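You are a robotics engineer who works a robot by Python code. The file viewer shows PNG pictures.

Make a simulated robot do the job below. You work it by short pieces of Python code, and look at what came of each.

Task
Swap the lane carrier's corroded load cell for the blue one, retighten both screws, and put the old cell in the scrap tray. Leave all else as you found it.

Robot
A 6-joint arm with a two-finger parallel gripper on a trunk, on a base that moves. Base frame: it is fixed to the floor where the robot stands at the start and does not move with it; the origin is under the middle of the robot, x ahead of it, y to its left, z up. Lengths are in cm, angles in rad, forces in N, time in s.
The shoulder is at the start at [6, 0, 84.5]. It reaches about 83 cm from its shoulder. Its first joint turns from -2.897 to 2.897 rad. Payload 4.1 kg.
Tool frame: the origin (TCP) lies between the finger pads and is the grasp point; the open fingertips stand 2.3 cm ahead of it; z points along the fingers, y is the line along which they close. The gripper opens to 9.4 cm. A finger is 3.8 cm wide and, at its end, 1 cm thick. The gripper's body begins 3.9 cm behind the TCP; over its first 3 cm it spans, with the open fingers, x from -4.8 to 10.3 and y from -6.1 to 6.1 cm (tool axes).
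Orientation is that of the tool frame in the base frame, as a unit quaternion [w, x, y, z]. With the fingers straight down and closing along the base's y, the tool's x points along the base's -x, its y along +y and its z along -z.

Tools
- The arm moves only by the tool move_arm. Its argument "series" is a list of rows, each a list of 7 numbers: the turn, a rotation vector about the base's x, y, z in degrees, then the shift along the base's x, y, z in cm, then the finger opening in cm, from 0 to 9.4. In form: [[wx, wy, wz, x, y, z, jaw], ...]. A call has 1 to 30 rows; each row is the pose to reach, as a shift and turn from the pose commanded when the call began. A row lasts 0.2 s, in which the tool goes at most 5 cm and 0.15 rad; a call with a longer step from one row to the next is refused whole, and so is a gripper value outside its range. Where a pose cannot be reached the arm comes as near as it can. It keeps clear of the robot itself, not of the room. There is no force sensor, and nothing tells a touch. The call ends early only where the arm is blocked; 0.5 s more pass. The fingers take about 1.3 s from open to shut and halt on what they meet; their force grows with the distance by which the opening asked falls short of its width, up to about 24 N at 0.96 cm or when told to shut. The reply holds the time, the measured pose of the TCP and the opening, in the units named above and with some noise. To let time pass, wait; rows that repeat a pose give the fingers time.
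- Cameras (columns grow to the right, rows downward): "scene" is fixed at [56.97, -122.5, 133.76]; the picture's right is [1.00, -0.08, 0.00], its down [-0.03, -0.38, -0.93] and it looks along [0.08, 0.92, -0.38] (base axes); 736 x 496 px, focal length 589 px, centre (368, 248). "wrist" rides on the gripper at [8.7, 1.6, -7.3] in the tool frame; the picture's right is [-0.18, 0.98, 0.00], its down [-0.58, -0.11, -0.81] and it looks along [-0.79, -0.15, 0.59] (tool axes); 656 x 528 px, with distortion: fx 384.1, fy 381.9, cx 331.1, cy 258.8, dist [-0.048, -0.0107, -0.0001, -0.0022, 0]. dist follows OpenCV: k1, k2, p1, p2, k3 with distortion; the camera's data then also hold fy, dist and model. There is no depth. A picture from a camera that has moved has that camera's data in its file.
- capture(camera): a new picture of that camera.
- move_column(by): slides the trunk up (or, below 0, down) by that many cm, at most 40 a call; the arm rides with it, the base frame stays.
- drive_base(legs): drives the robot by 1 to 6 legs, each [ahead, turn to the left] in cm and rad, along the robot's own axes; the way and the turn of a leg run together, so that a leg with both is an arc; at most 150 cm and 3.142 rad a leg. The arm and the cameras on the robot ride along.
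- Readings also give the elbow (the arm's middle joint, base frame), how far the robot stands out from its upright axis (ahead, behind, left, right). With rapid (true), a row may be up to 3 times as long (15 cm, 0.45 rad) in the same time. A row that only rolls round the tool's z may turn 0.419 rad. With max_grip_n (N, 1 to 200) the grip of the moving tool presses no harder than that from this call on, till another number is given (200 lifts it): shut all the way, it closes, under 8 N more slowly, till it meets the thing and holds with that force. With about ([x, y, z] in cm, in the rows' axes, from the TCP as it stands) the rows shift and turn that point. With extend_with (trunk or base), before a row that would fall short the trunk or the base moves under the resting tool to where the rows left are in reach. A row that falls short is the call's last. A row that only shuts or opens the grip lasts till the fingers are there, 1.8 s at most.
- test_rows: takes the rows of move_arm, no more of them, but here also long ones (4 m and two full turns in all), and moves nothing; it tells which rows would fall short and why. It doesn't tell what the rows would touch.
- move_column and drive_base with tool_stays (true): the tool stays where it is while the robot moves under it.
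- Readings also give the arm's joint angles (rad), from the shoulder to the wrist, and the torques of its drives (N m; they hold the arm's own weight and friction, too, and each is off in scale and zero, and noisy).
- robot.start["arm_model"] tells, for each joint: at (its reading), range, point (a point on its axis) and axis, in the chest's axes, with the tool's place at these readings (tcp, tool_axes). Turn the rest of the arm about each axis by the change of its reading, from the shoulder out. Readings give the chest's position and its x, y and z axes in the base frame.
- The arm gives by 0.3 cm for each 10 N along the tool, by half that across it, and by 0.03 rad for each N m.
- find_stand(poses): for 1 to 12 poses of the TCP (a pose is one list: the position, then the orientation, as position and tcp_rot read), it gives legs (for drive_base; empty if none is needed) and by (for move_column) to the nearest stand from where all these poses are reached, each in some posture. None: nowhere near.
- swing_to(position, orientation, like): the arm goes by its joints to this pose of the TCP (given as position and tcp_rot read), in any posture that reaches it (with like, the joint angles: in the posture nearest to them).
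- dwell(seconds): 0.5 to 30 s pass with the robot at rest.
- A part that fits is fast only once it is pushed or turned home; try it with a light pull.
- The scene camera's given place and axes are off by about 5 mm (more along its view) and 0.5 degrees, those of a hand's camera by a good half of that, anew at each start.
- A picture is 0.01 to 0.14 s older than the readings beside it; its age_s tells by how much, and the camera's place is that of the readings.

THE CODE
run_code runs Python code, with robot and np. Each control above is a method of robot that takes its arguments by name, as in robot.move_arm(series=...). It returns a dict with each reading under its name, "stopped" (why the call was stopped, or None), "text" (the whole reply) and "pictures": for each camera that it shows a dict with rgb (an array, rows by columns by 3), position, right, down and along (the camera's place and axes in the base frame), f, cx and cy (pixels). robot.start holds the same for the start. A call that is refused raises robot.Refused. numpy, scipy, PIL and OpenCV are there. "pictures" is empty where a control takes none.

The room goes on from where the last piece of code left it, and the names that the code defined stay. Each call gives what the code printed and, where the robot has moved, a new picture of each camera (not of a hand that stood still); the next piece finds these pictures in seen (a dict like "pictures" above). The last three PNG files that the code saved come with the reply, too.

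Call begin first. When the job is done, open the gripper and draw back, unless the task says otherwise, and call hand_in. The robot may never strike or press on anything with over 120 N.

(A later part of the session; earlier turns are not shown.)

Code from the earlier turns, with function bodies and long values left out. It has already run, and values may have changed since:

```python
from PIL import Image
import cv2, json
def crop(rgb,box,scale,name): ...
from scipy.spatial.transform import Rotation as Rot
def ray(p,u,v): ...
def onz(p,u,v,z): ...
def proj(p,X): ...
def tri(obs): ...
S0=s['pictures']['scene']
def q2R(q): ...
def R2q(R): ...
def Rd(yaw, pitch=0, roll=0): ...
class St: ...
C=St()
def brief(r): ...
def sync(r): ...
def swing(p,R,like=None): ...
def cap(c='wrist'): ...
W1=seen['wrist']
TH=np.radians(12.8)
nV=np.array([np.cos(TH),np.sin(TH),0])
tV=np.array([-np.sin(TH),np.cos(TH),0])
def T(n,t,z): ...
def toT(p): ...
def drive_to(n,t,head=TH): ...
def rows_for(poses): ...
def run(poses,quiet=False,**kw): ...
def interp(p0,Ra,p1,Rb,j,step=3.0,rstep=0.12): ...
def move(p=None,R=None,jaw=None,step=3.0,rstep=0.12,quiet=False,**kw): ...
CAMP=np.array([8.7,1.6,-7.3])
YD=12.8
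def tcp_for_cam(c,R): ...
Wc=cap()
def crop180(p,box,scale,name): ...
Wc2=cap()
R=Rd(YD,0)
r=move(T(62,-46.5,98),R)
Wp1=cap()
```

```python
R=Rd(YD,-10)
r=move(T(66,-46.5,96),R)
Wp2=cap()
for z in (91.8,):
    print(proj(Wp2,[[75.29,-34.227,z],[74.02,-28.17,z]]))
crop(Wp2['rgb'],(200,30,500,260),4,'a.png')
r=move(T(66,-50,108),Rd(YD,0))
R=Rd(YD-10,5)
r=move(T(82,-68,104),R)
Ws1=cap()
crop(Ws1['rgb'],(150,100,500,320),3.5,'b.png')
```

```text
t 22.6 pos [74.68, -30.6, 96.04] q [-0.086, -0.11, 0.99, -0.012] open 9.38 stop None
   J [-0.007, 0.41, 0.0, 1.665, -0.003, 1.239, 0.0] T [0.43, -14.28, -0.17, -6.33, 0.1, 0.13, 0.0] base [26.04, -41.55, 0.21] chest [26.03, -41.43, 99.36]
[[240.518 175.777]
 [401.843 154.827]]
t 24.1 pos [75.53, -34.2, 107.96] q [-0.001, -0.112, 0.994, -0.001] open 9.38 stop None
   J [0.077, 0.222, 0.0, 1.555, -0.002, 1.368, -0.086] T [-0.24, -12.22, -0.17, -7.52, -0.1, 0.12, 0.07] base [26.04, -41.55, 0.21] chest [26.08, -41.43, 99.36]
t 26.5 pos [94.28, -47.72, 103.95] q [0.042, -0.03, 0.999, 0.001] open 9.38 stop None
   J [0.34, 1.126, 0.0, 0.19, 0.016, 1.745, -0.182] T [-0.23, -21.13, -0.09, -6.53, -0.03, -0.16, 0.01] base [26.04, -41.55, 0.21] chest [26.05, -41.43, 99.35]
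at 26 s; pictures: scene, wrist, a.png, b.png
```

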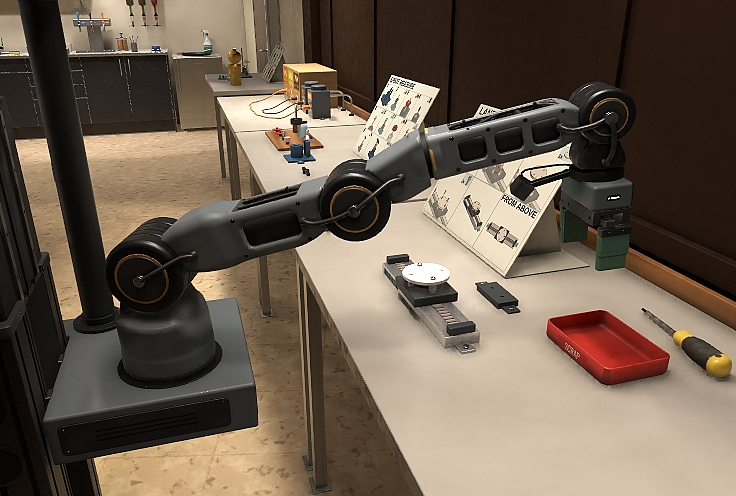

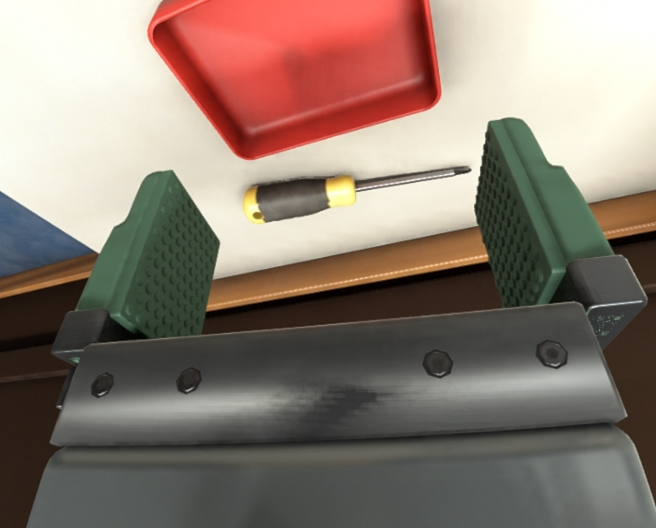

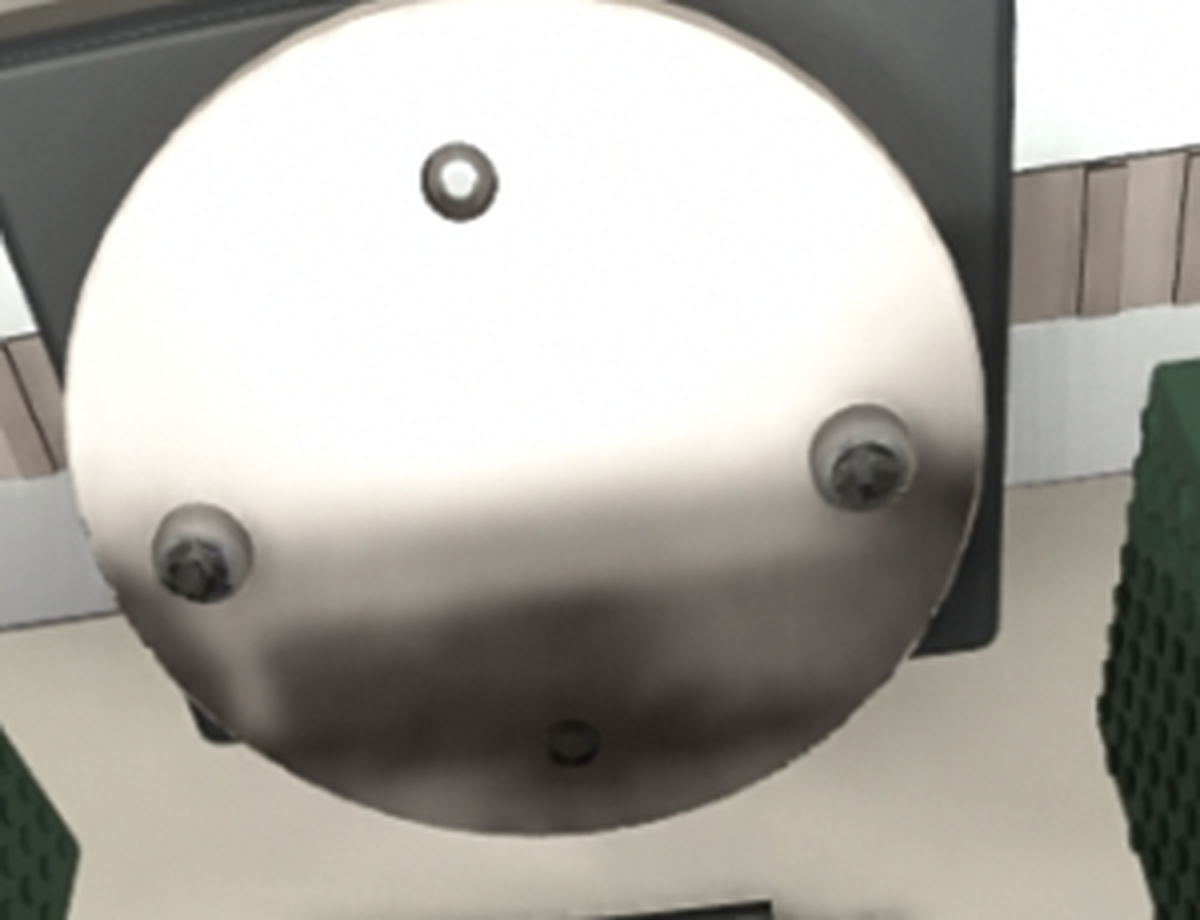

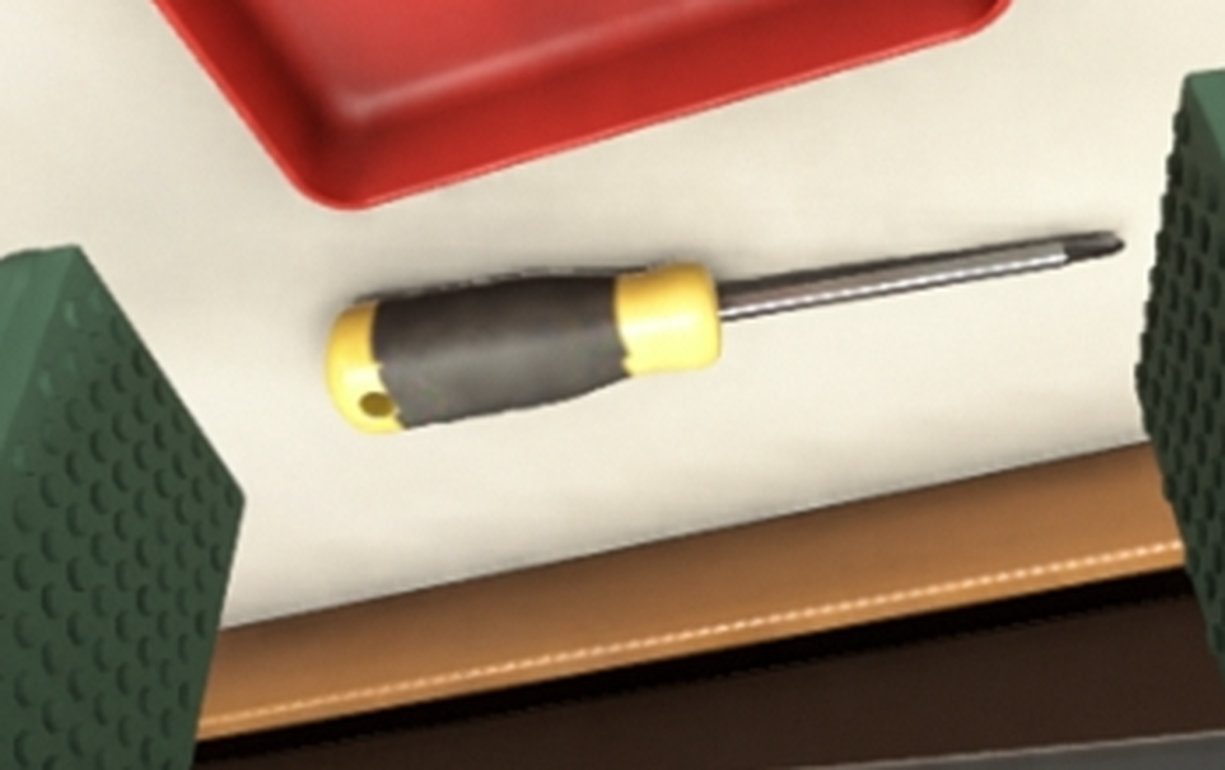

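```python
views=[Wc,Wc2,Wp1,Wp2]
r=move(T(68,-52,108),Rd(YD,0),quiet=True)
PC=T(65.7,-47,91.5)
def pose_look(X,R,dist,ang=30,lat=0):
    # put X at 'dist' from the camera, on a ray 'ang' deg from tool z (toward -x)
    d=np.array([-np.sin(np.radians(ang)),lat-0.1,np.cos(np.radians(ang))]);d/=np.linalg.norm(d)
    return np.array(X)-R.apply(CAMP+d*dist)
plan=[(0,0,0,22,32),(35,0,0,18,35),(70,-10,0,17,33),(100,-15,0,18,33),(60,-25,0,22,38),(25,10,0,24,30),(-30,0,0,17,33),(-70,-10,0,17,33),(-105,-15,0,18,33),(-50,-25,0,20,36),(0,-25,0,18,35),(0,0,20,18,32),(0,0,-20,18,32)]
for yw,pt,rl,d,a in plan:
    R=Rd(YD+yw,pt,rl);p=pose_look(PC,R,d,a)
    print(yw,pt,toT(p))
    assert p[2]>96
    r=move(p,R,quiet=True)
    if r['stopped']:break
    robot.dwell(seconds=0.5)
    views.append(cap())
def sheet(ps,cols,name,scale=0.5):
    ims=[cv2.resize(np.asarray(p['rgb'] if isinstance(p,dict) else p),None,fx=scale,fy=scale,interpolation=cv2.INTER_AREA if scale<1 else cv2.INTER_CUBIC) for p in ps]
    h=max(i.shape[0] for i in ims);w=max(i.shape[1] for i in ims);rows=-(-len(ims)//cols)
    o=np.zeros((rows*h,cols*w,3),np.uint8)
    for k,i in enumerate(ims):o[k//cols*h:k//cols*h+i.shape[0],k%cols*w:k%cols*w+i.shape[1]]=i
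    Image.fromarray(o).save(name)
sheet([v['rgb'][:340] for v in views[4:]],3,'a.png',0.7)
print(views[-1]['read'],views[-1]['position'],views[-1]['right'])
```

```text
0 0 [ 62.8   -46.411 102.764]
35 0 [ 64.302 -47.746  98.872]
70 -10 [ 65.85  -46.32   98.371]
100 -15 [ 65.342 -46.069  99.231]
60 -25 [ 65.128 -46.813 102.537]
25 10 [ 60.369 -48.616 104.115]
-30 0 [ 65.302 -46.664  98.387]
-70 -10 [ 66.022 -47.618  98.371]
-105 -15 [ 65.631 -47.996  99.231]
-50 -25 [ 66.643 -47.517 100.742]
0 -25 [ 67.39  -46.809  98.846]
0 0 [ 64.909 -49.519  98.979]
0 0 [ 64.909 -44.122  98.848]
{'stopped': None, 'taken': ''} [ 62.98 -26.34 105.09] [-0.034  0.941 -0.338]
at 57 s; pictures: scene, wrist, a.png
```

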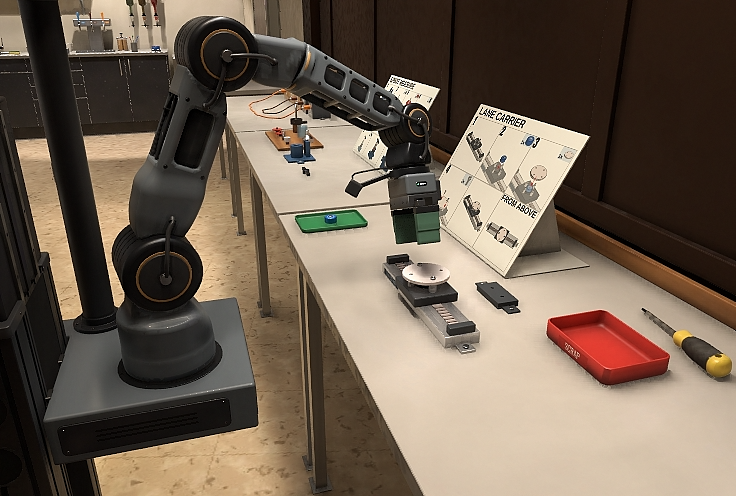

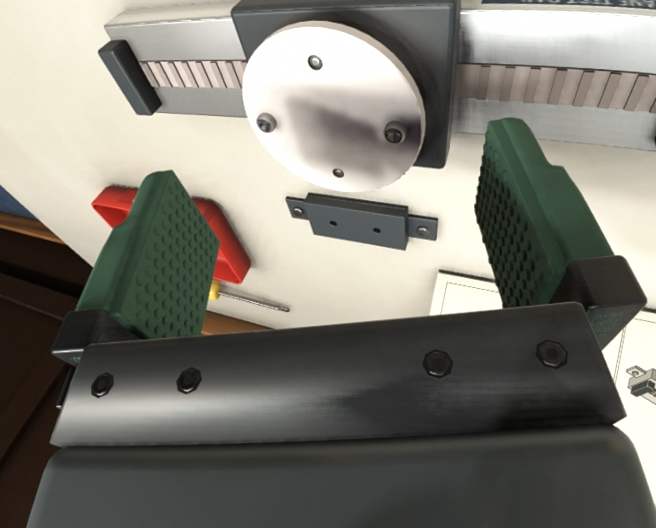

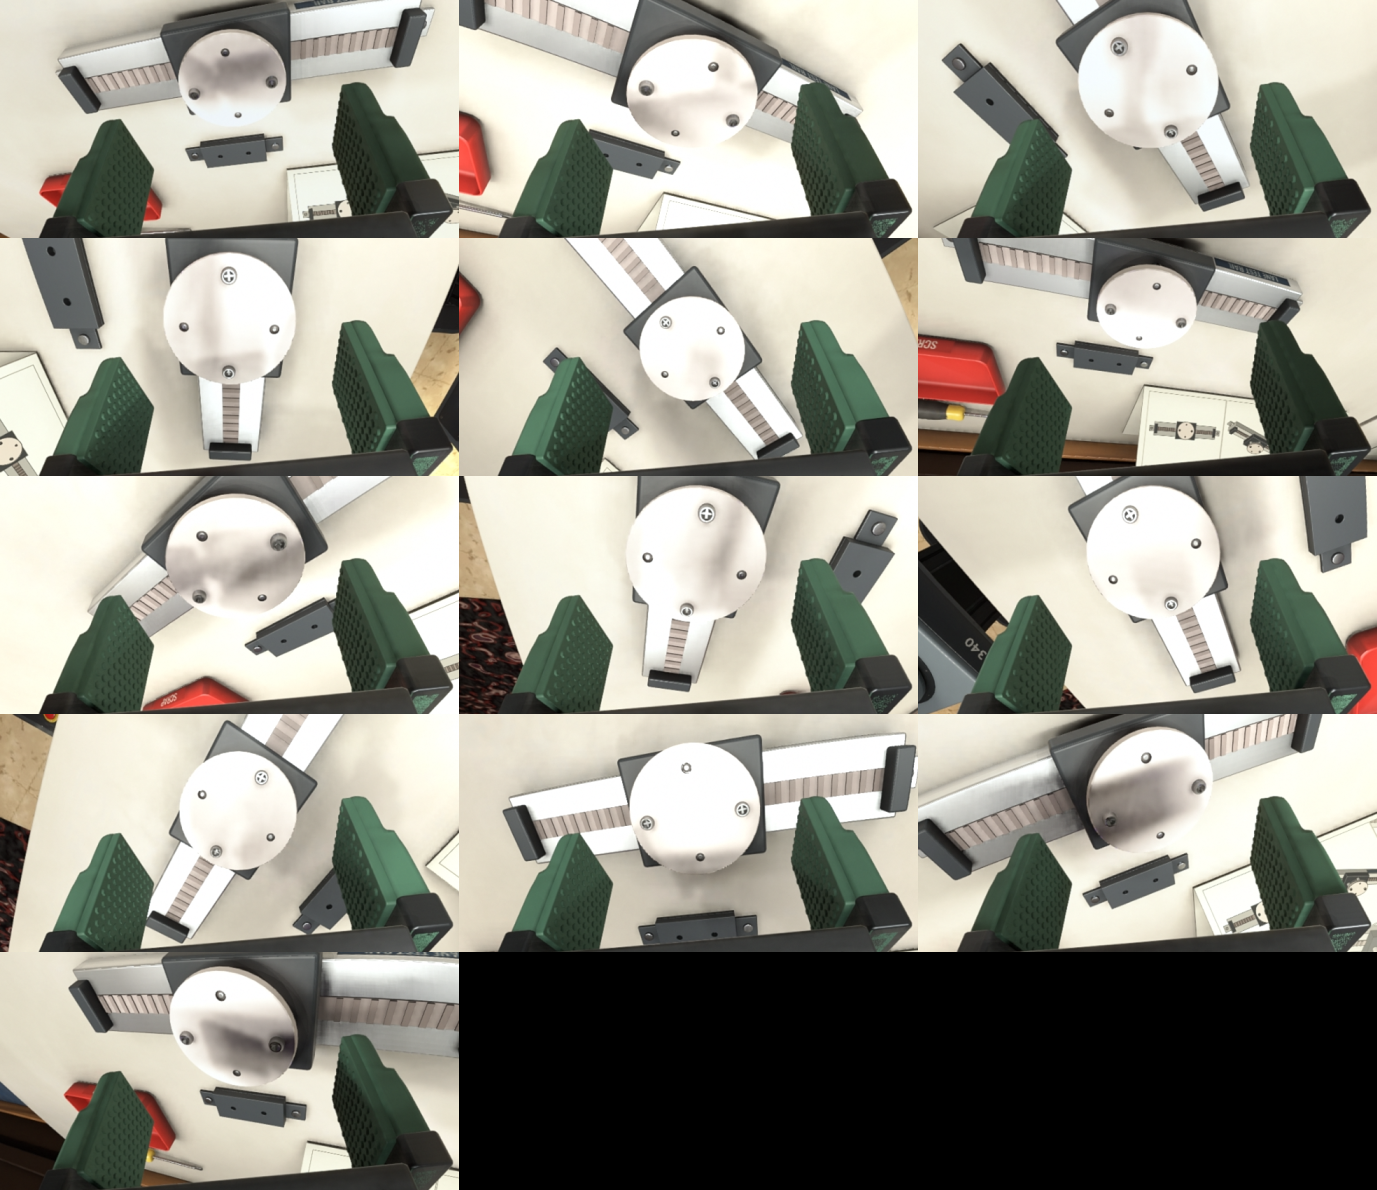

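```python
from scipy import ndimage as ndi
from scipy.optimize import least_squares
CAL=np.zeros(6)
def corr(p,cal=None):
    cal=CAL if cal is None else cal
    q=dict(p);M=np.stack([p['right'],p['down'],p['along']],1)
    M=Rot.from_matrix(M).as_matrix()
    q['position']=np.array(p['position'])+M@cal[:3]
    M2=M@Rot.from_rotvec(cal[3:]).as_matrix()
    q['right'],q['down'],q['along']=M2.T
    return q
V=views[2:]
pts={'pinN':tri([(Wp1,338.3,134.3),(Wp2,314.7,75.3),(V[-1],315,62)])[0],
 'pinF':tri([(Wp1,356,224.5),(Wp2,343,215.5),(V[-1],338,172.5)])[0],
 'sA':tri([(Wp1,285,196),(Wp2,250.5,168.5),(V[-1],266,122.5)])[0],
 'sB':tri([(Wp1,415,178.5),(Wp2,415.5,144),(V[-1],395,132)])[0],
 'hA':tri([(Wp1,323,267),(V[-1],333,223),(V[2],319,223)])[0],
 'hB':tri([(Wp1,367,262.5),(V[-1],376.5,230),(V[2],353,218)])[0]}
for k,v in pts.items():print(k,v,toT(v))
def patch(p,uv,h=20,sc=4):
    M=np.array([[1/sc,0,uv[0]-h+0.5/sc],[0,1/sc,uv[1]-h+0.5/sc]])
    return cv2.warpAffine(np.asarray(p['rgb']),M,(int(2*h*sc),int(2*h*sc)),flags=cv2.INTER_CUBIC|cv2.WARP_INVERSE_MAP)
ims=[]
for v in V:
    for k in pts: ims.append(patch(v,proj(v,pts[k])[0],24,2.5))
sheet(ims,12,'a.png',1)
```

```text
pinN [ 71.264 -31.353  92.274] [ 62.547 -46.363  92.274]
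pinF [ 76.666 -30.164  92.277] [ 68.078 -46.399  92.277]
sA [ 74.564 -33.64   92.504] [ 65.259 -49.323  92.504]
sB [ 73.314 -27.855  92.43 ] [ 65.321 -43.406  92.43 ]
hA [ 86.994 -31.568  87.793] [ 77.839 -50.057  87.793]
hB [ 86.909 -28.27   87.253] [ 78.486 -46.822  87.253]
at 57 s; pictures: a.png
```

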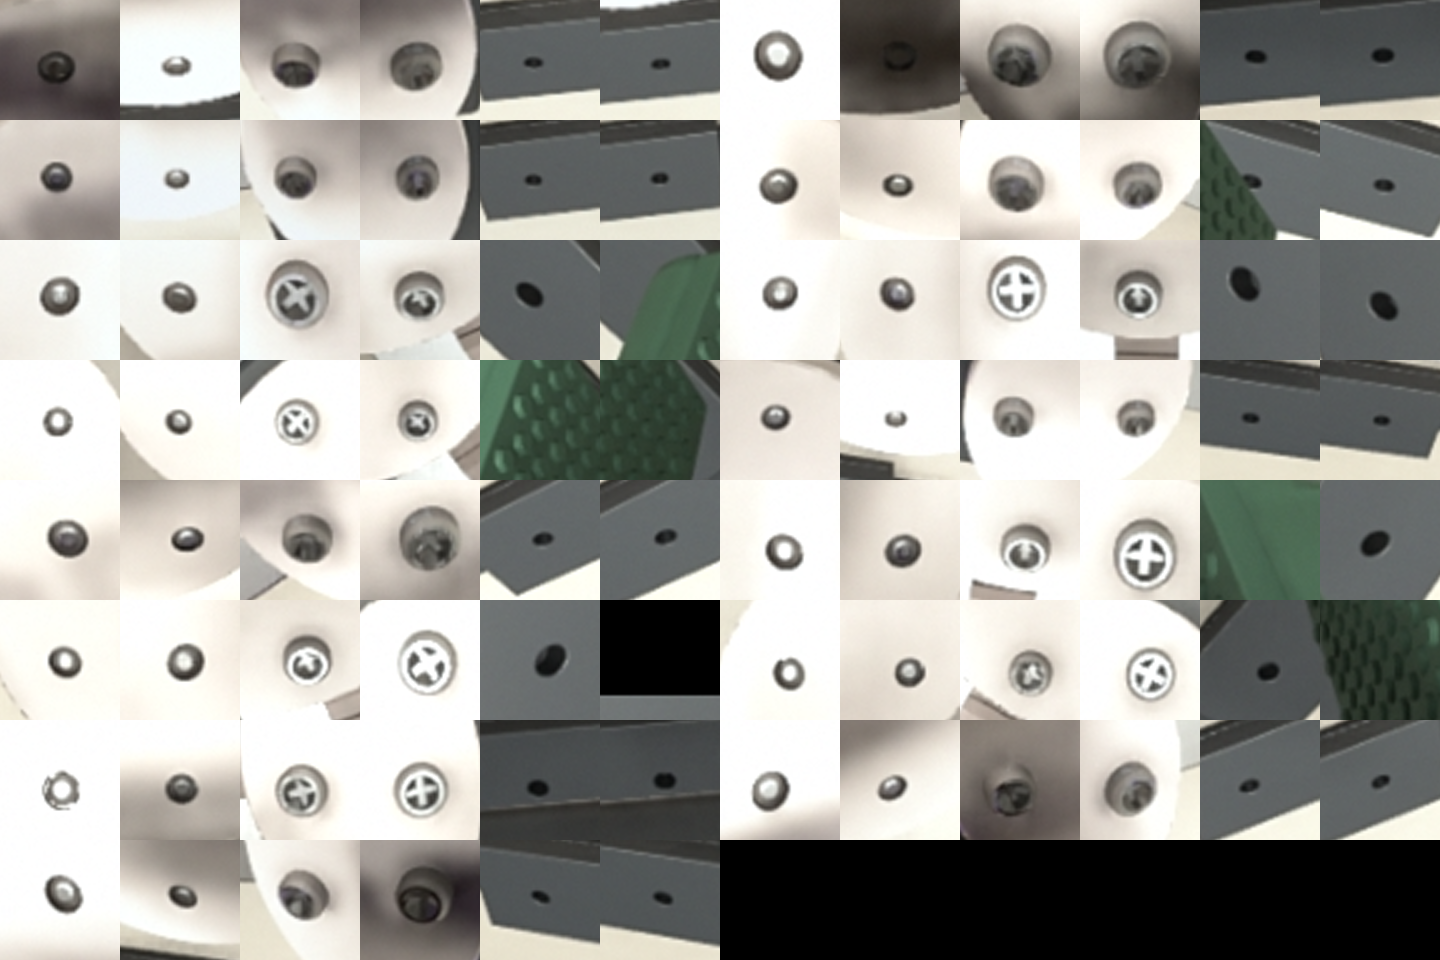

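```python
def gray(p): return np.asarray(p['rgb']).astype(np.float32).mean(2)
def samp(g,uv): return ndi.map_coordinates(g,[uv[...,1],uv[...,0]],order=3,mode='nearest',prefilter=False) if False else ndi.map_coordinates(g,[uv[...,1],uv[...,0]],order=1,mode='nearest')
def outline(p,X,r,h=0):
    a=np.linspace(0,2*np.pi,48,endpoint=False)
    ring=np.stack([np.cos(a),np.sin(a),0*a],1)*r
    P=np.vstack([proj(p,X+ring+[0,0,h/2]),proj(p,X+ring-[0,0,h/2])])
    hull=cv2.convexHull(P.astype(np.float32))[:,0].astype(float)
    hull=np.vstack([hull,hull[:1]]);d=np.r_[0,np.cumsum(np.linalg.norm(np.diff(hull,axis=0),axis=1))]
    u=np.linspace(0,d[-1],60,endpoint=False)
    Q=np.stack([np.interp(u,d,hull[:,0]),np.interp(u,d,hull[:,1])],1)
    tg=np.roll(Q,-1,0)-np.roll(Q,1,0);N=np.stack([tg[:,1],-tg[:,0]],1);N/=np.linalg.norm(N,axis=1)[:,None]
    if np.mean(np.sum(N*(Q-Q.mean(0)),1))<0:N=-N
    return Q,N
def match(p,X,r,h=0,win=10,sign=1):
    g=gray(p);Q,N=outline(p,X,r,h);c=proj(p,X)[0]
    def score(D):
        P=Q[None]+D[:,None]
        e=sign*(samp(g,P+0.8*N)-samp(g,P-0.8*N))
        return (np.sign(e)*np.sqrt(np.abs(e))).mean(1)
    best=np.zeros(2)
    for w,st in((win,0.7),(1,0.1)):
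        a=np.arange(-w,w+1e-6,st);D=np.stack(np.meshgrid(a,a),-1).reshape(-1,2)+best
        sc=score(D);best=D[sc.argmax()]
    return c+best,sc.max()
dims={'pinN':(0.25,0),'pinF':(0.25,0),'sA':(0.39,0.3),'sB':(0.39,0.3),'hA':(0.23,0),'hB':(0.23,0)}
obs=[]
for i,v in enumerate(V):
    for k in pts:
        uv,sc=match(v,pts[k],*dims[k])
        obs.append((i,k,uv,sc))
print(np.array([o[3] for o in obs]).reshape(-1,6))
def BA(V,obs,pts,fitcal=True):
    keys=list(pts);nv=len(V)
    def res(x):
        cal=x[:6] if fitcal else CAL;P=x[6:6+3*len(keys)].reshape(-1,3);E=x[6+3*len(keys):].reshape(-1,6)
        cams=[corr(v,cal+E[i]) for i,v in enumerate(V)]
        o=[(proj(cams[i],P[keys.index(k)])[0]-uv)/0.35 for i,k,uv,sc in obs]
        return np.r_[np.ravel(o),(E/np.array([.03,.03,.03,.0015,.0015,.0015])).ravel(),x[:6]/np.array([.4,.4,.4,.007,.007,.007])]
    x0=np.r_[CAL,np.ravel([pts[k] for k in keys]),np.zeros(6*nv)]
    f=least_squares(res,x0,loss='soft_l1',x_scale='jac')
    cov=np.linalg.inv(f.jac.T@f.jac)
    print('cal',f.x[:6],'sd',np.sqrt(np.diag(cov))[:6]);print('px rms',np.median(np.abs(f.fun[:2*len(obs)]))*0.35,np.abs(f.fun[:2*len(obs)]).max()*.35)
    print('E rms',f.x[6+3*len(keys):].reshape(-1,6).std(0)*[1,1,1,1000,1000,1000])
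    return f.x[:6],dict(zip(keys,f.x[6:6+3*len(keys)].reshape(-1,3)))
ob=[o for o in obs if o[3]>3.5]
cal,pts2=BA(V,ob,pts)
for k,v in pts2.items():print(k,v,toT(v))
```

```text
[[2.804 7.626 6.687 6.418 6.577 6.484]
 [4.327 2.163 4.336 4.894 6.327 5.742]
 [6.888 8.219 6.765 6.624 6.614 6.658]
 [6.801 7.792 6.566 7.875 6.369 6.716]
 [5.667 7.553 5.142 6.649 5.542 1.06 ]
 [6.381 7.021 4.575 5.601 5.145 5.046]
 [7.9   8.964 5.596 7.414 2.729 1.963]
 [7.324 9.001 8.057 8.574 6.404 6.459]
 [5.879 7.611 6.415 5.756 6.594 6.249]
 [6.93  7.302 6.15  4.439 1.166 5.3  ]
 [7.911 7.165 5.455 4.857 5.631 0.488]
 [7.9   7.942 6.3   3.944 6.053 1.972]
 [7.685 7.324 5.744 4.99  5.908 5.531]
 [5.608 7.538 2.323 7.026 6.673 6.656]
 [6.096 7.702 6.959 3.958 6.784 6.522]]
cal [-0.102 -0.147  0.1    0.     0.003  0.   ] sd [0.039 0.067 0.145 0.002 0.003 0.003]
px rms 0.19947495751370067 2.218688619969498
E rms [0.035 0.054 0.03  1.099 0.932 0.57 ]
pinN [ 71.316 -31.436  92.006] [ 62.579 -46.454  92.006]
pinF [ 76.761 -30.221  92.016] [ 68.158 -46.476  92.016]
sA [ 74.689 -33.756  92.136] [ 65.354 -49.465  92.136]
sB [ 73.389 -27.917  92.117] [ 65.38  -43.483  92.117]
hA [ 87.571 -31.704  87.167] [ 78.371 -50.318  87.167]
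hB [ 86.756 -28.198  87.191] [ 78.353 -46.718  87.191]
at 57 s; pictures: none, as the robot has not moved
```

```python
import time
CAL=cal.copy();P0=dict(pts2)
w=corr(Ws1)
for nm,a,b in[('tip',(471,169),(641.5,308.5)),('collar',(356,184+2),(675,335)),('hole',(257.5,215.5),(718.3,356))]:
    X,e=tri([(w,*a),(S0,*b)]);print(nm,toT(X),e)
for uv in[(243,204),(356,187),(471,169)]:print(toT(onz(w,*uv,87.6)))
print('wall',[toT(onz(w,*uv,86)) for uv in[(220,278),(470,227)]])
print('tray',[toT(onz(w,*uv,89)) for uv in[(245,159),(440,103),(148,35)]])
w=corr(W1)
print('edge',[toT(onz(w,*uv,86)) for uv in[(313,0),(150,148),(17,283)]])
print('legs',[toT(onz(w,*uv,0)) for uv in[(178,58),(148,80)]])
sc=seen['scene']
for t in(-58,-60,-62):
    out=[]
    for uv in[(257,379),(258,422)]:
        o,d=ray(sc,*uv);k=(t-o@tV)/(d@tV);out.append(toT(o+k*d))
    print('platform',out)
```

```text
tip [100.255 -60.604  85.824] [0.16762099097690142, 0.1676209909768991]
collar [ 97.67  -70.713  86.786] [0.10698267812610417, 0.10698267812614111]
hole [ 96.199 -79.689  88.722] [0.11792500362013841, 0.11792500362013639]
[ 95.276 -80.794  87.6  ]
[ 96.768 -70.494  87.6  ]
[ 98.002 -60.868  87.6  ]
wall [array([108.925, -92.577,  86.   ]), array([108.954, -61.138,  86.   ])]
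tray [array([ 89.371, -76.944,  89.   ]), array([ 89.473, -62.694,  89.   ]), array([ 79.33 , -77.158,  89.   ])]
edge [array([ 48.471, -32.558,  86.   ]), array([ 48.448, -57.156,  86.   ]), array([  49.091, -103.637,   86.   ])]
legs [array([ 55.229, -97.921,   0.   ]), array([  53.223, -112.069,    0.   ])]
platform [array([ 34.891, -58.   ,  83.528]), array([ 34.502, -58.   ,  75.908])]
platform [array([ 34.716, -60.   ,  84.885]), array([ 34.338, -60.   ,  77.47 ])]
platform [array([ 34.541, -62.   ,  86.241]), array([ 34.173, -62.   ,  79.032])]
at 57 s; pictures: none, as the robot has not moved
```

```python
r=move(T(58,-46.5,112),Rd(YD,0))
r=robot.move_column(by=13);sync(r);brief(r)
STAND1=C.last['robot x, y, heading']
r=drive_to(29.5,-61)
print(toT([*r['robot x, y, heading'][:2],0]))
```

```text
t 58.9 pos [66.12, -32.31, 112.21] q [0.0, -0.114, 0.993, -0.002] open 9.38 stop None
   J [-0.016, -0.075, 0.0, 1.78, -0.003, 1.436, 0.0] T [-0.36, -7.78, 0.07, -7.62, -0.06, 0.11, 0.06] base [26.04, -41.55, 0.21] chest [26.06, -41.42, 99.33]
t 61.0 pos [65.99, -32.12, 125.16] q [0.0, -0.114, 0.993, 0.0] open 9.38 stop None
   J [-0.016, -0.075, 0.0, 1.775, 0.0, 1.443, 0.0] T [0.24, -8.3, -0.16, -6.98, -0.02, -0.03, 0.01] base [26.04, -41.55, 0.21] chest [26.14, -41.36, 112.22]
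[[0, -0.8219429165256633], [19.842029117020374, 0], [0, 0.8353450607809378]]
t 66.9 pos [82.23, -42.27, 125.15] q [0.001, -0.124, 0.992, 0.001] open 9.38 stop None
   J [-0.014, -0.075, 0.0, 1.773, 0.002, 1.443, -0.002] T [0.1, -8.54, 0.05, -7.23, 0.08, -0.02, 0.0] base [42.41, -52.36, 0.232] chest [42.33, -52.37, 112.15]
[ 29.756 -60.455   0.   ]
at 67 s; pictures: scene, wrist
```

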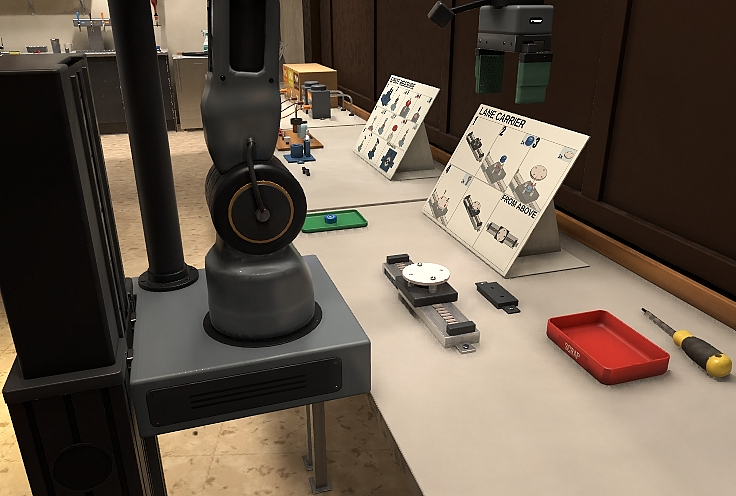

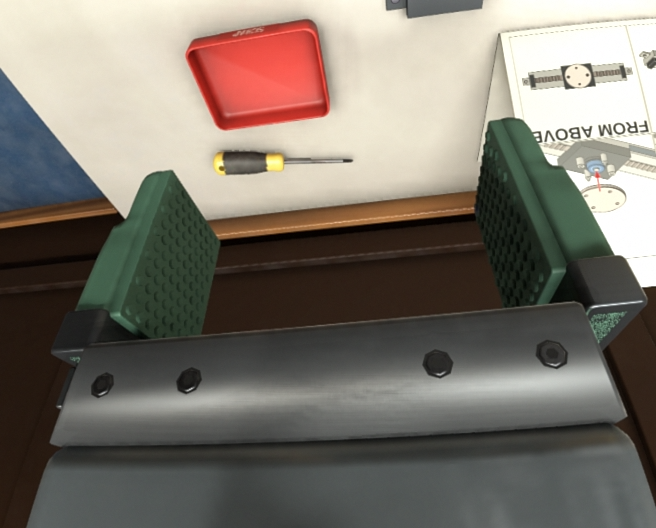

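```python
def wc():
    return corr(cap('wrist'))
r=move(T(90,-72,110),Rd(YD+30,0),quiet=True)
r=move(T(92,-73,100),Rd(YD+20,-10));robot.dwell(seconds=0.5)
D1=wc()
r=move(T(96,-77,100),Rd(YD+77,0));robot.dwell(seconds=0.5)
D2=wc()
r=move(T(96.5,-73,99),Rd(YD+77,-15));robot.dwell(seconds=0.5)
D3=wc()
def show(p,box,scale,name,grid=20,marks=None):
    im=np.asarray(p['rgb'])[box[1]:box[3],box[0]:box[2]]
    im=cv2.resize(im,None,fx=scale,fy=scale,interpolation=cv2.INTER_CUBIC).copy()
    f=lambda u,v:(int(round((u-box[0]+0.5)*scale-0.5)),int(round((v-box[1]+0.5)*scale-0.5)))
    if grid:
        for u in range(-(-box[0]//grid)*grid,box[2],grid):
            x,_=f(u,0);cv2.line(im,(x,0),(x,8),(255,0,255),1);cv2.putText(im,str(u),(x-12,20),0,0.4,(255,0,255),1)
        for v in range(-(-box[1]//grid)*grid,box[3],grid):
            _,y=f(0,v);cv2.line(im,(0,y),(8,y),(255,0,255),1);cv2.putText(im,str(v),(10,y+4),0,0.4,(255,0,255),1)
    if marks is not None:
        for u,v in np.reshape(marks,(-1,2)): cv2.circle(im,f(u,v),1,(0,255,0),-1)
    if name: Image.fromarray(im).save(name)
    return im
show(D1,(130,0,560,320),3,'a.png');show(D2,(200,0,480,320),3,'b.png');show(D3,(200,0,480,320),3,'c.png');
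```

```text
t 70.6 pos [105.68, -50.67, 99.99] q [-0.083, -0.282, 0.955, -0.026] open 9.38 stop None
   J [0.201, 0.967, 0.0, 0.997, -0.096, 1.33, -0.511] T [0.21, -20.55, -0.07, -6.78, -0.07, 0.07, -0.02] base [42.41, -52.36, 0.232] chest [42.29, -52.37, 112.15]
t 73.3 pos [110.52, -53.83, 99.94] q [0.001, 0.708, -0.706, 0.001] open 9.38 stop None
   J [0.279, 1.079, 0.0, 0.78, -0.005, 1.283, -1.616] T [-0.39, -21.58, -0.36, -7.04, -0.1, -0.07, 0.06] base [42.41, -52.36, 0.232] chest [42.32, -52.36, 112.15]
t 74.8 pos [110.38, -49.8, 99.05] q [-0.092, -0.7, 0.702, -0.095] open 9.38 stop None
   J [0.141, 1.086, 0.0, 0.815, -0.278, 1.272, -1.389] T [0.36, -20.94, -0.01, -7.3, -0.19, -0.02, -0.03] base [42.41, -52.36, 0.232] chest [42.34, -52.39, 112.15]
at 75 s; pictures: scene, wrist, a.png, b.png, c.png
```

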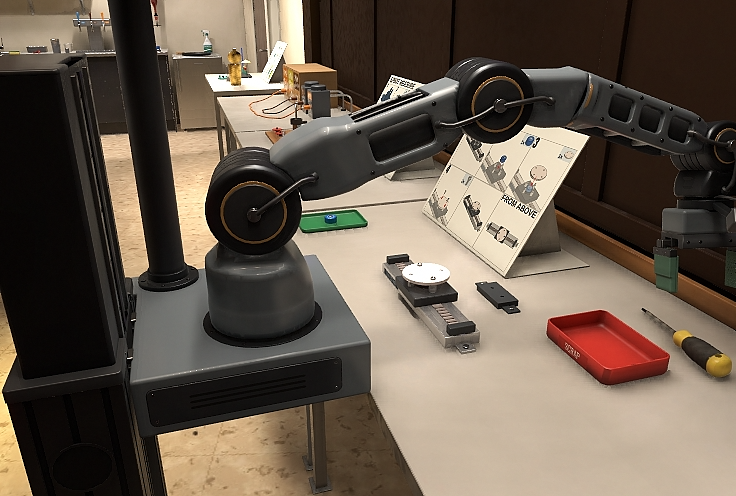

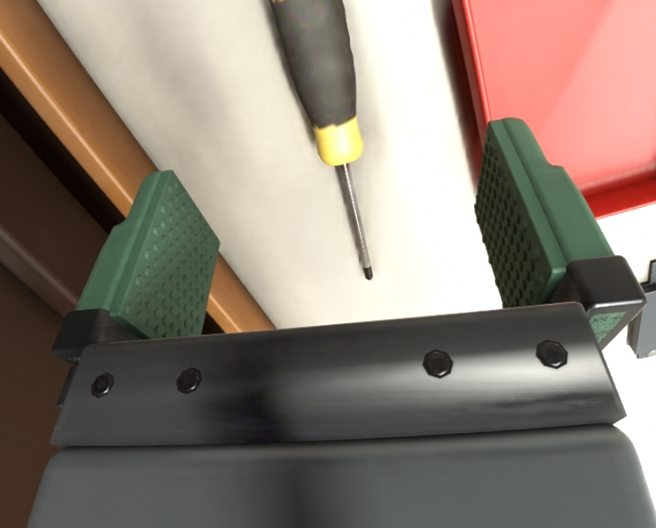

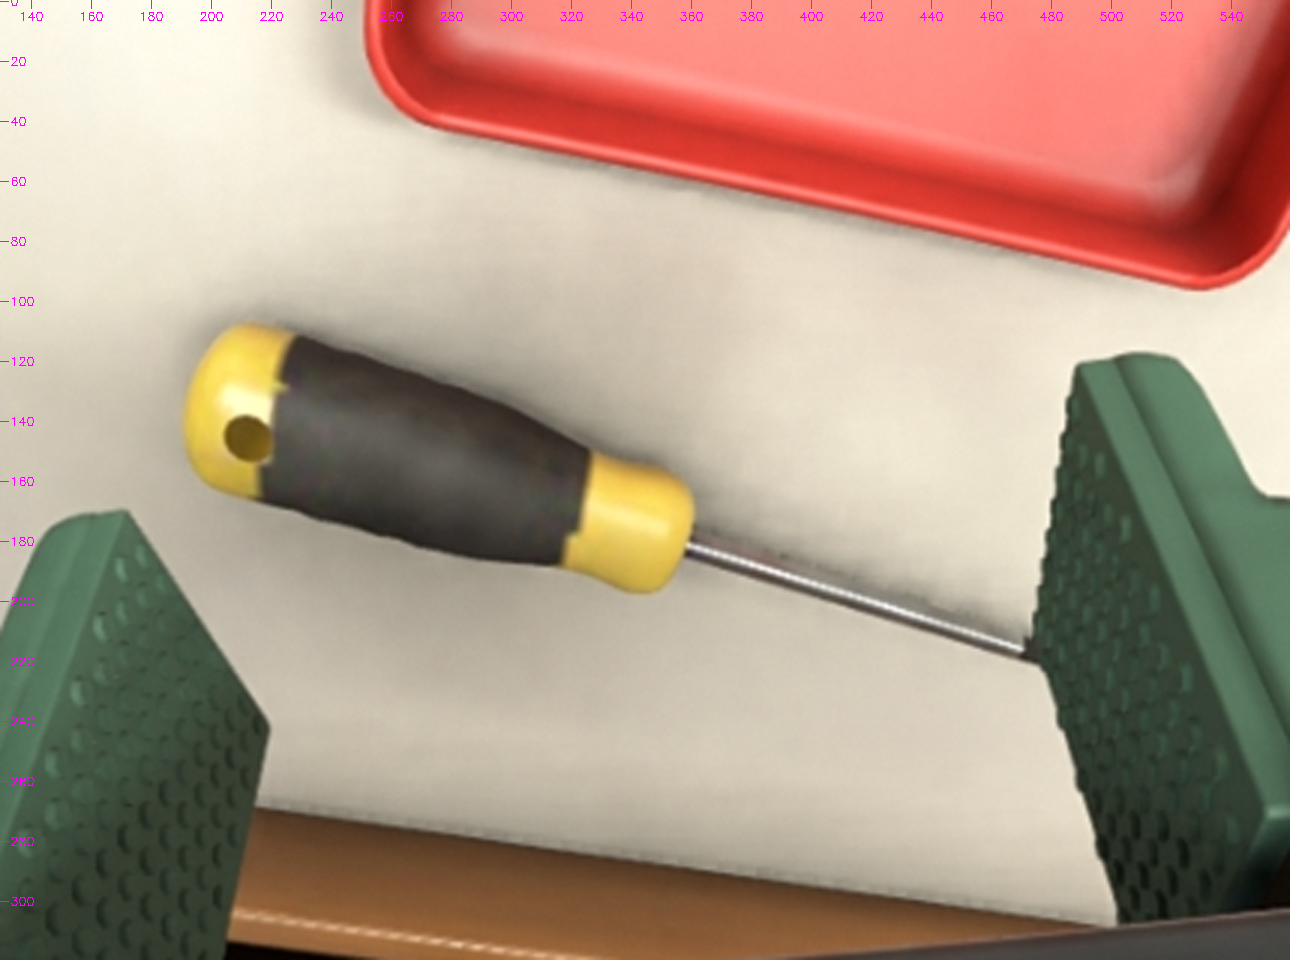

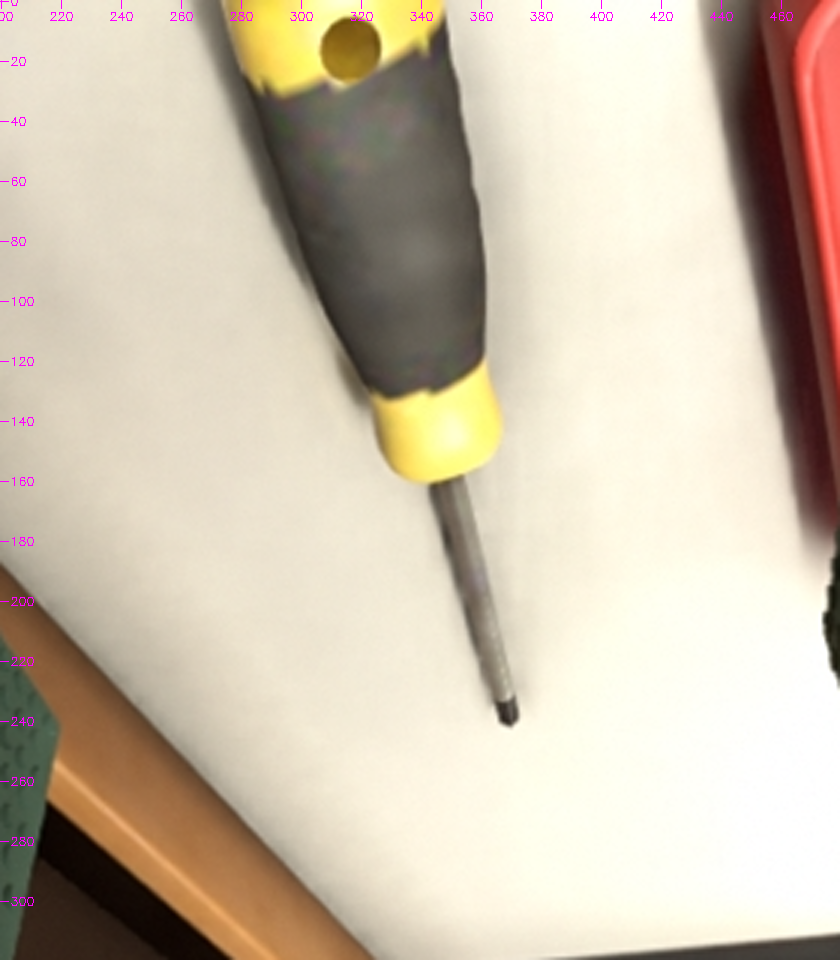

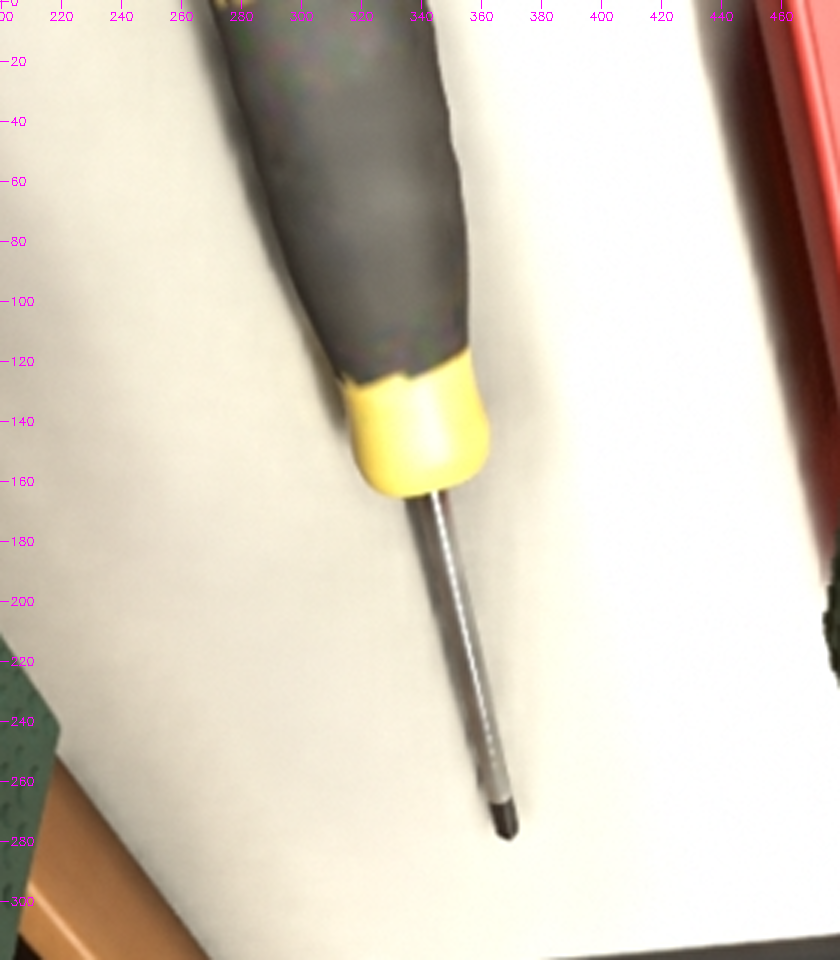

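```python
X,e=tri([(D2,369,241),(D3,369,279),(corr(Ws1),471,169)]);print('tip',toT(X),e)
X,e=tri([(D1,212.3,145.5),(D2,316.5,16)]);print('hole',toT(X),e)
# axis as the meet of planes through the shaft
def plane(p,a,b):
    o,d1=ray(p,*a);_,d2=ray(p,*b);n=np.cross(d1,d2);n/=np.linalg.norm(n);return n,n@o
pl=[plane(D1,(361,182.3),(470,217.5)),plane(D2,(349,162),(368,232)),plane(D3,(342.3,166),(366.5,265))]
for t in(-80,-75,-70,-65,-60):
    A=np.array([q[0] for q in pl]+[tV*10]);b=np.array([q[1] for q in pl]+[t*10]);X=np.linalg.lstsq(A,b,rcond=None)[0];print(toT(X),A@X-b)
for z in(87.2,87.5):print(toT(onz(D1,192,133,z)),toT(onz(D1,359,181.5,z)))
for u,v1,v2 in[(230,112,169),(280,129,185)]:
    print('dia',np.linalg.norm(onz(D1,u+8,v1+2,87.4)-onz(D1,u-8,v2-2,87.4)))
print('dia',np.linalg.norm(onz(D2,289,45,87.4)-onz(D2,351,31,87.4)))
print('tray',[toT(onz(D1,*uv,88.7)) for uv in[(275,42),(525,95)]])
```

```text
tip [ 99.528 -60.611  86.366] [0.04239544390118569, 0.06399216079056101, 0.10392282665518161]
hole [ 95.631 -79.352  89.143] [0.04411239955720849, 0.0441123995572309]
[ 96.262 -80.     86.801] [-0.001  0.032 -0.031 -0.   ]
[ 97.074 -75.     86.784] [-0.001  0.035 -0.034 -0.   ]
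[ 97.886 -70.     86.768] [-0.001  0.038 -0.037 -0.   ]
[ 98.698 -65.     86.751] [-0.001  0.04  -0.039 -0.   ]
[ 99.511 -60.     86.735] [-0.001  0.043 -0.042 -0.   ]
[ 96.091 -81.096  87.2  ] [ 97.524 -70.601  87.2  ]
[ 95.927 -80.996  87.5  ] [ 97.34  -70.649  87.5  ]
dia 3.7989834956427435
dia 3.8173891250225505
dia 3.1336705211656812
tray [array([ 89.822, -76.384,  88.7  ]), array([ 89.866, -63.689,  88.7  ])]
at 75 s; pictures: none, as the robot has not moved
```

```python
SDY=YD+79.5
SDP=T(96.65,-75.7,88.6)
r=move(SDP+[0,0,6],Rd(SDY,0),jaw=6.0,quiet=True)
r=move(SDP,step=1.5)
robot.dwell(seconds=0.5)
D4=wc()
```

```text
t 77.6 pos [111.05, -52.4, 88.5] q [0.003, 0.721, -0.693, 0.001] open 5.99 stop None
   J [0.257, 1.285, 0.0, 0.735, -0.005, 1.122, -1.628] T [-0.58, -22.29, -0.27, -7.02, -0.02, -0.08, 0.06] base [42.41, -52.36, 0.232] chest [42.33, -52.37, 112.15]
at 78 s; pictures: scene, wrist
```

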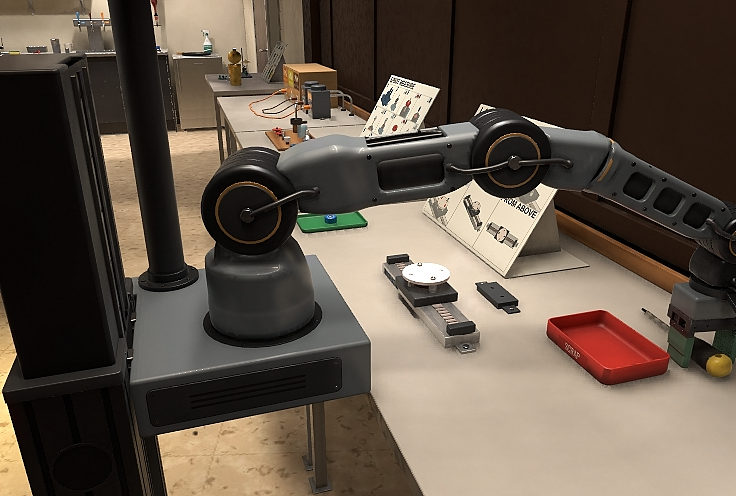

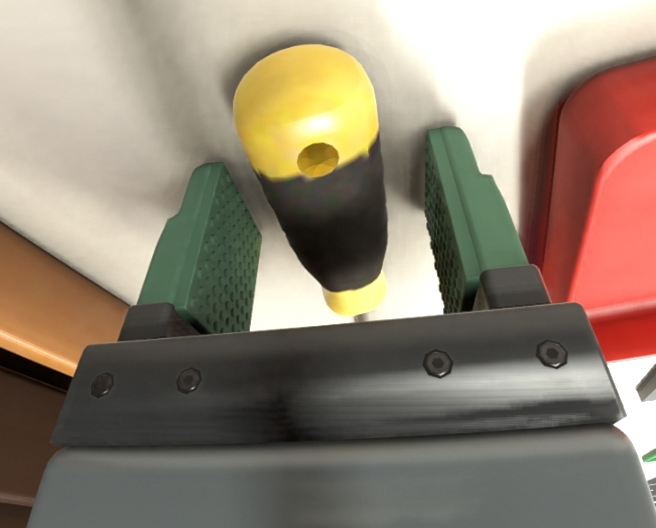

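```python
def grip(j,**kw):
    r=run([(C.p,C.R,j)],quiet=True,**kw);r=robot.dwell(seconds=0.6);C.last=r;brief(r);return r
grip(3.6);grip(0)
D5=wc();SD_HOME=(C.p.copy(),C.R)
r=move(C.p+[0,0,4],step=1)
D6=wc();show(D5,(150,0,520,340),2,'a.png');
```

```text
t 79.4 pos [111.05, -52.38, 88.53] q [0.001, 0.721, -0.693, 0.002] open 3.59 stop None
   J [0.257, 1.283, 0.0, 0.737, -0.005, 1.122, -1.628] T [-0.08, -21.96, -0.19, -6.99, -0.01, 0.02, 0.01] base [42.41, -52.36, 0.232] chest [42.33, -52.37, 112.15]
t 80.8 pos [111.01, -52.36, 88.44] q [0.002, 0.72, -0.693, 0.001] open 3.3 stop None
   J [0.257, 1.283, 0.0, 0.737, -0.007, 1.124, -1.628] T [-0.19, -21.72, -0.27, -7.08, -0.02, -0.06, 0.04] base [42.41, -52.36, 0.232] chest [42.33, -52.37, 112.15]
t 82.1 pos [110.94, -52.49, 92.65] q [0.003, 0.721, -0.693, 0.002] open 3.3 stop None
   J [0.257, 1.203, 0.0, 0.764, -0.007, 1.175, -1.628] T [0.04, -21.65, -0.06, -7.03, 0.0, -0.07, 0.05] base [42.41, -52.36, 0.232] chest [42.35, -52.37, 112.14]
at 82 s; pictures: scene, wrist, a.png
```

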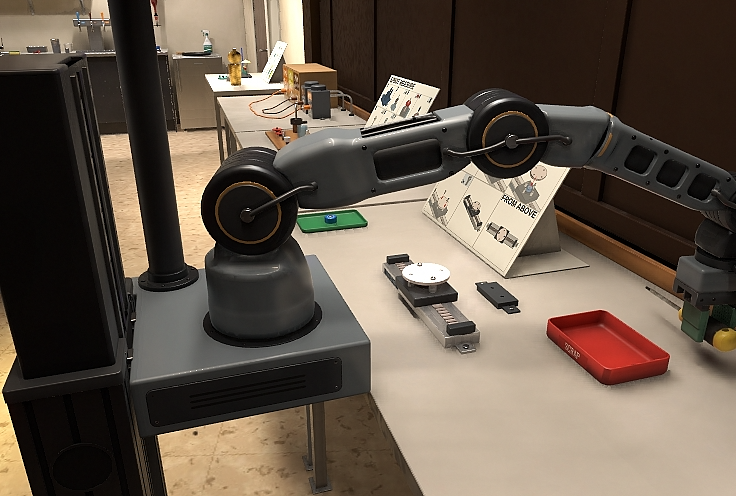

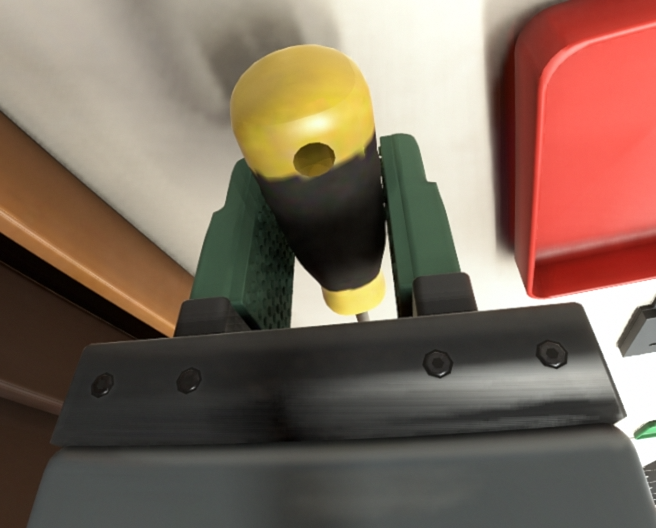

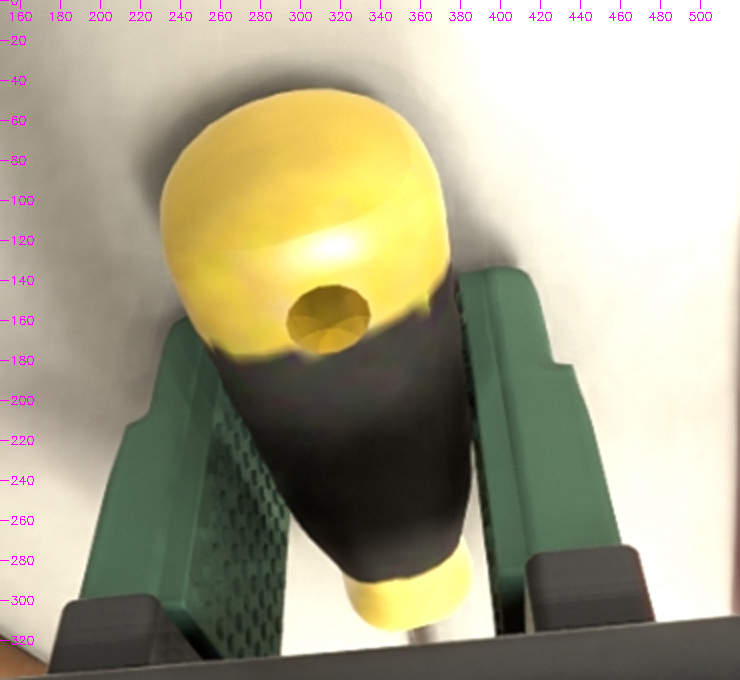

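```python
r=move(T(94,-76,102),quiet=True)
r=move(T(72,-70,112),Rd(YD,0))
r=drive_to(15,-46.5)
print(toT([*r['robot x, y, heading'][:2],0]))
r=robot.move_column(by=-8);sync(r);brief(r)
```

```text
t 86.2 pos [85.59, -52.33, 111.89] q [-0.004, -0.108, 0.994, 0.0] open 3.3 stop None
   J [0.269, 0.091, 0.0, 1.991, -0.002, 1.063, -0.253] T [0.28, -10.24, -0.21, -7.31, 0.07, 0.1, 0.0] base [42.41, -52.36, 0.232] chest [42.37, -52.37, 112.14]
[[0, -0.7661001245600909], [-20.3092885857178, 0], [0, 0.7575022688153648]]
t 92.1 pos [67.97, -41.7, 112.08] q [-0.003, -0.11, 0.994, 0.0] open 3.3 stop None
   J [0.269, 0.093, 0.0, 1.99, -0.003, 1.066, -0.253] T [-0.45, -10.91, -0.09, -6.97, -0.02, 0.0, 0.03] base [24.72, -41.98, 0.24] chest [24.67, -41.84, 112.17]
[ 14.805 -46.413   0.   ]
t 93.7 pos [67.98, -41.78, 103.93] q [-0.003, -0.11, 0.994, 0.0] open 3.3 stop None
   J [0.269, 0.093, 0.0, 1.995, -0.003, 1.059, -0.255] T [-0.1, -10.01, -0.27, -6.84, 0.03, -0.07, 0.04] base [24.72, -41.98, 0.24] chest [24.55, -41.85, 104.35]
at 94 s; pictures: scene, wrist
```

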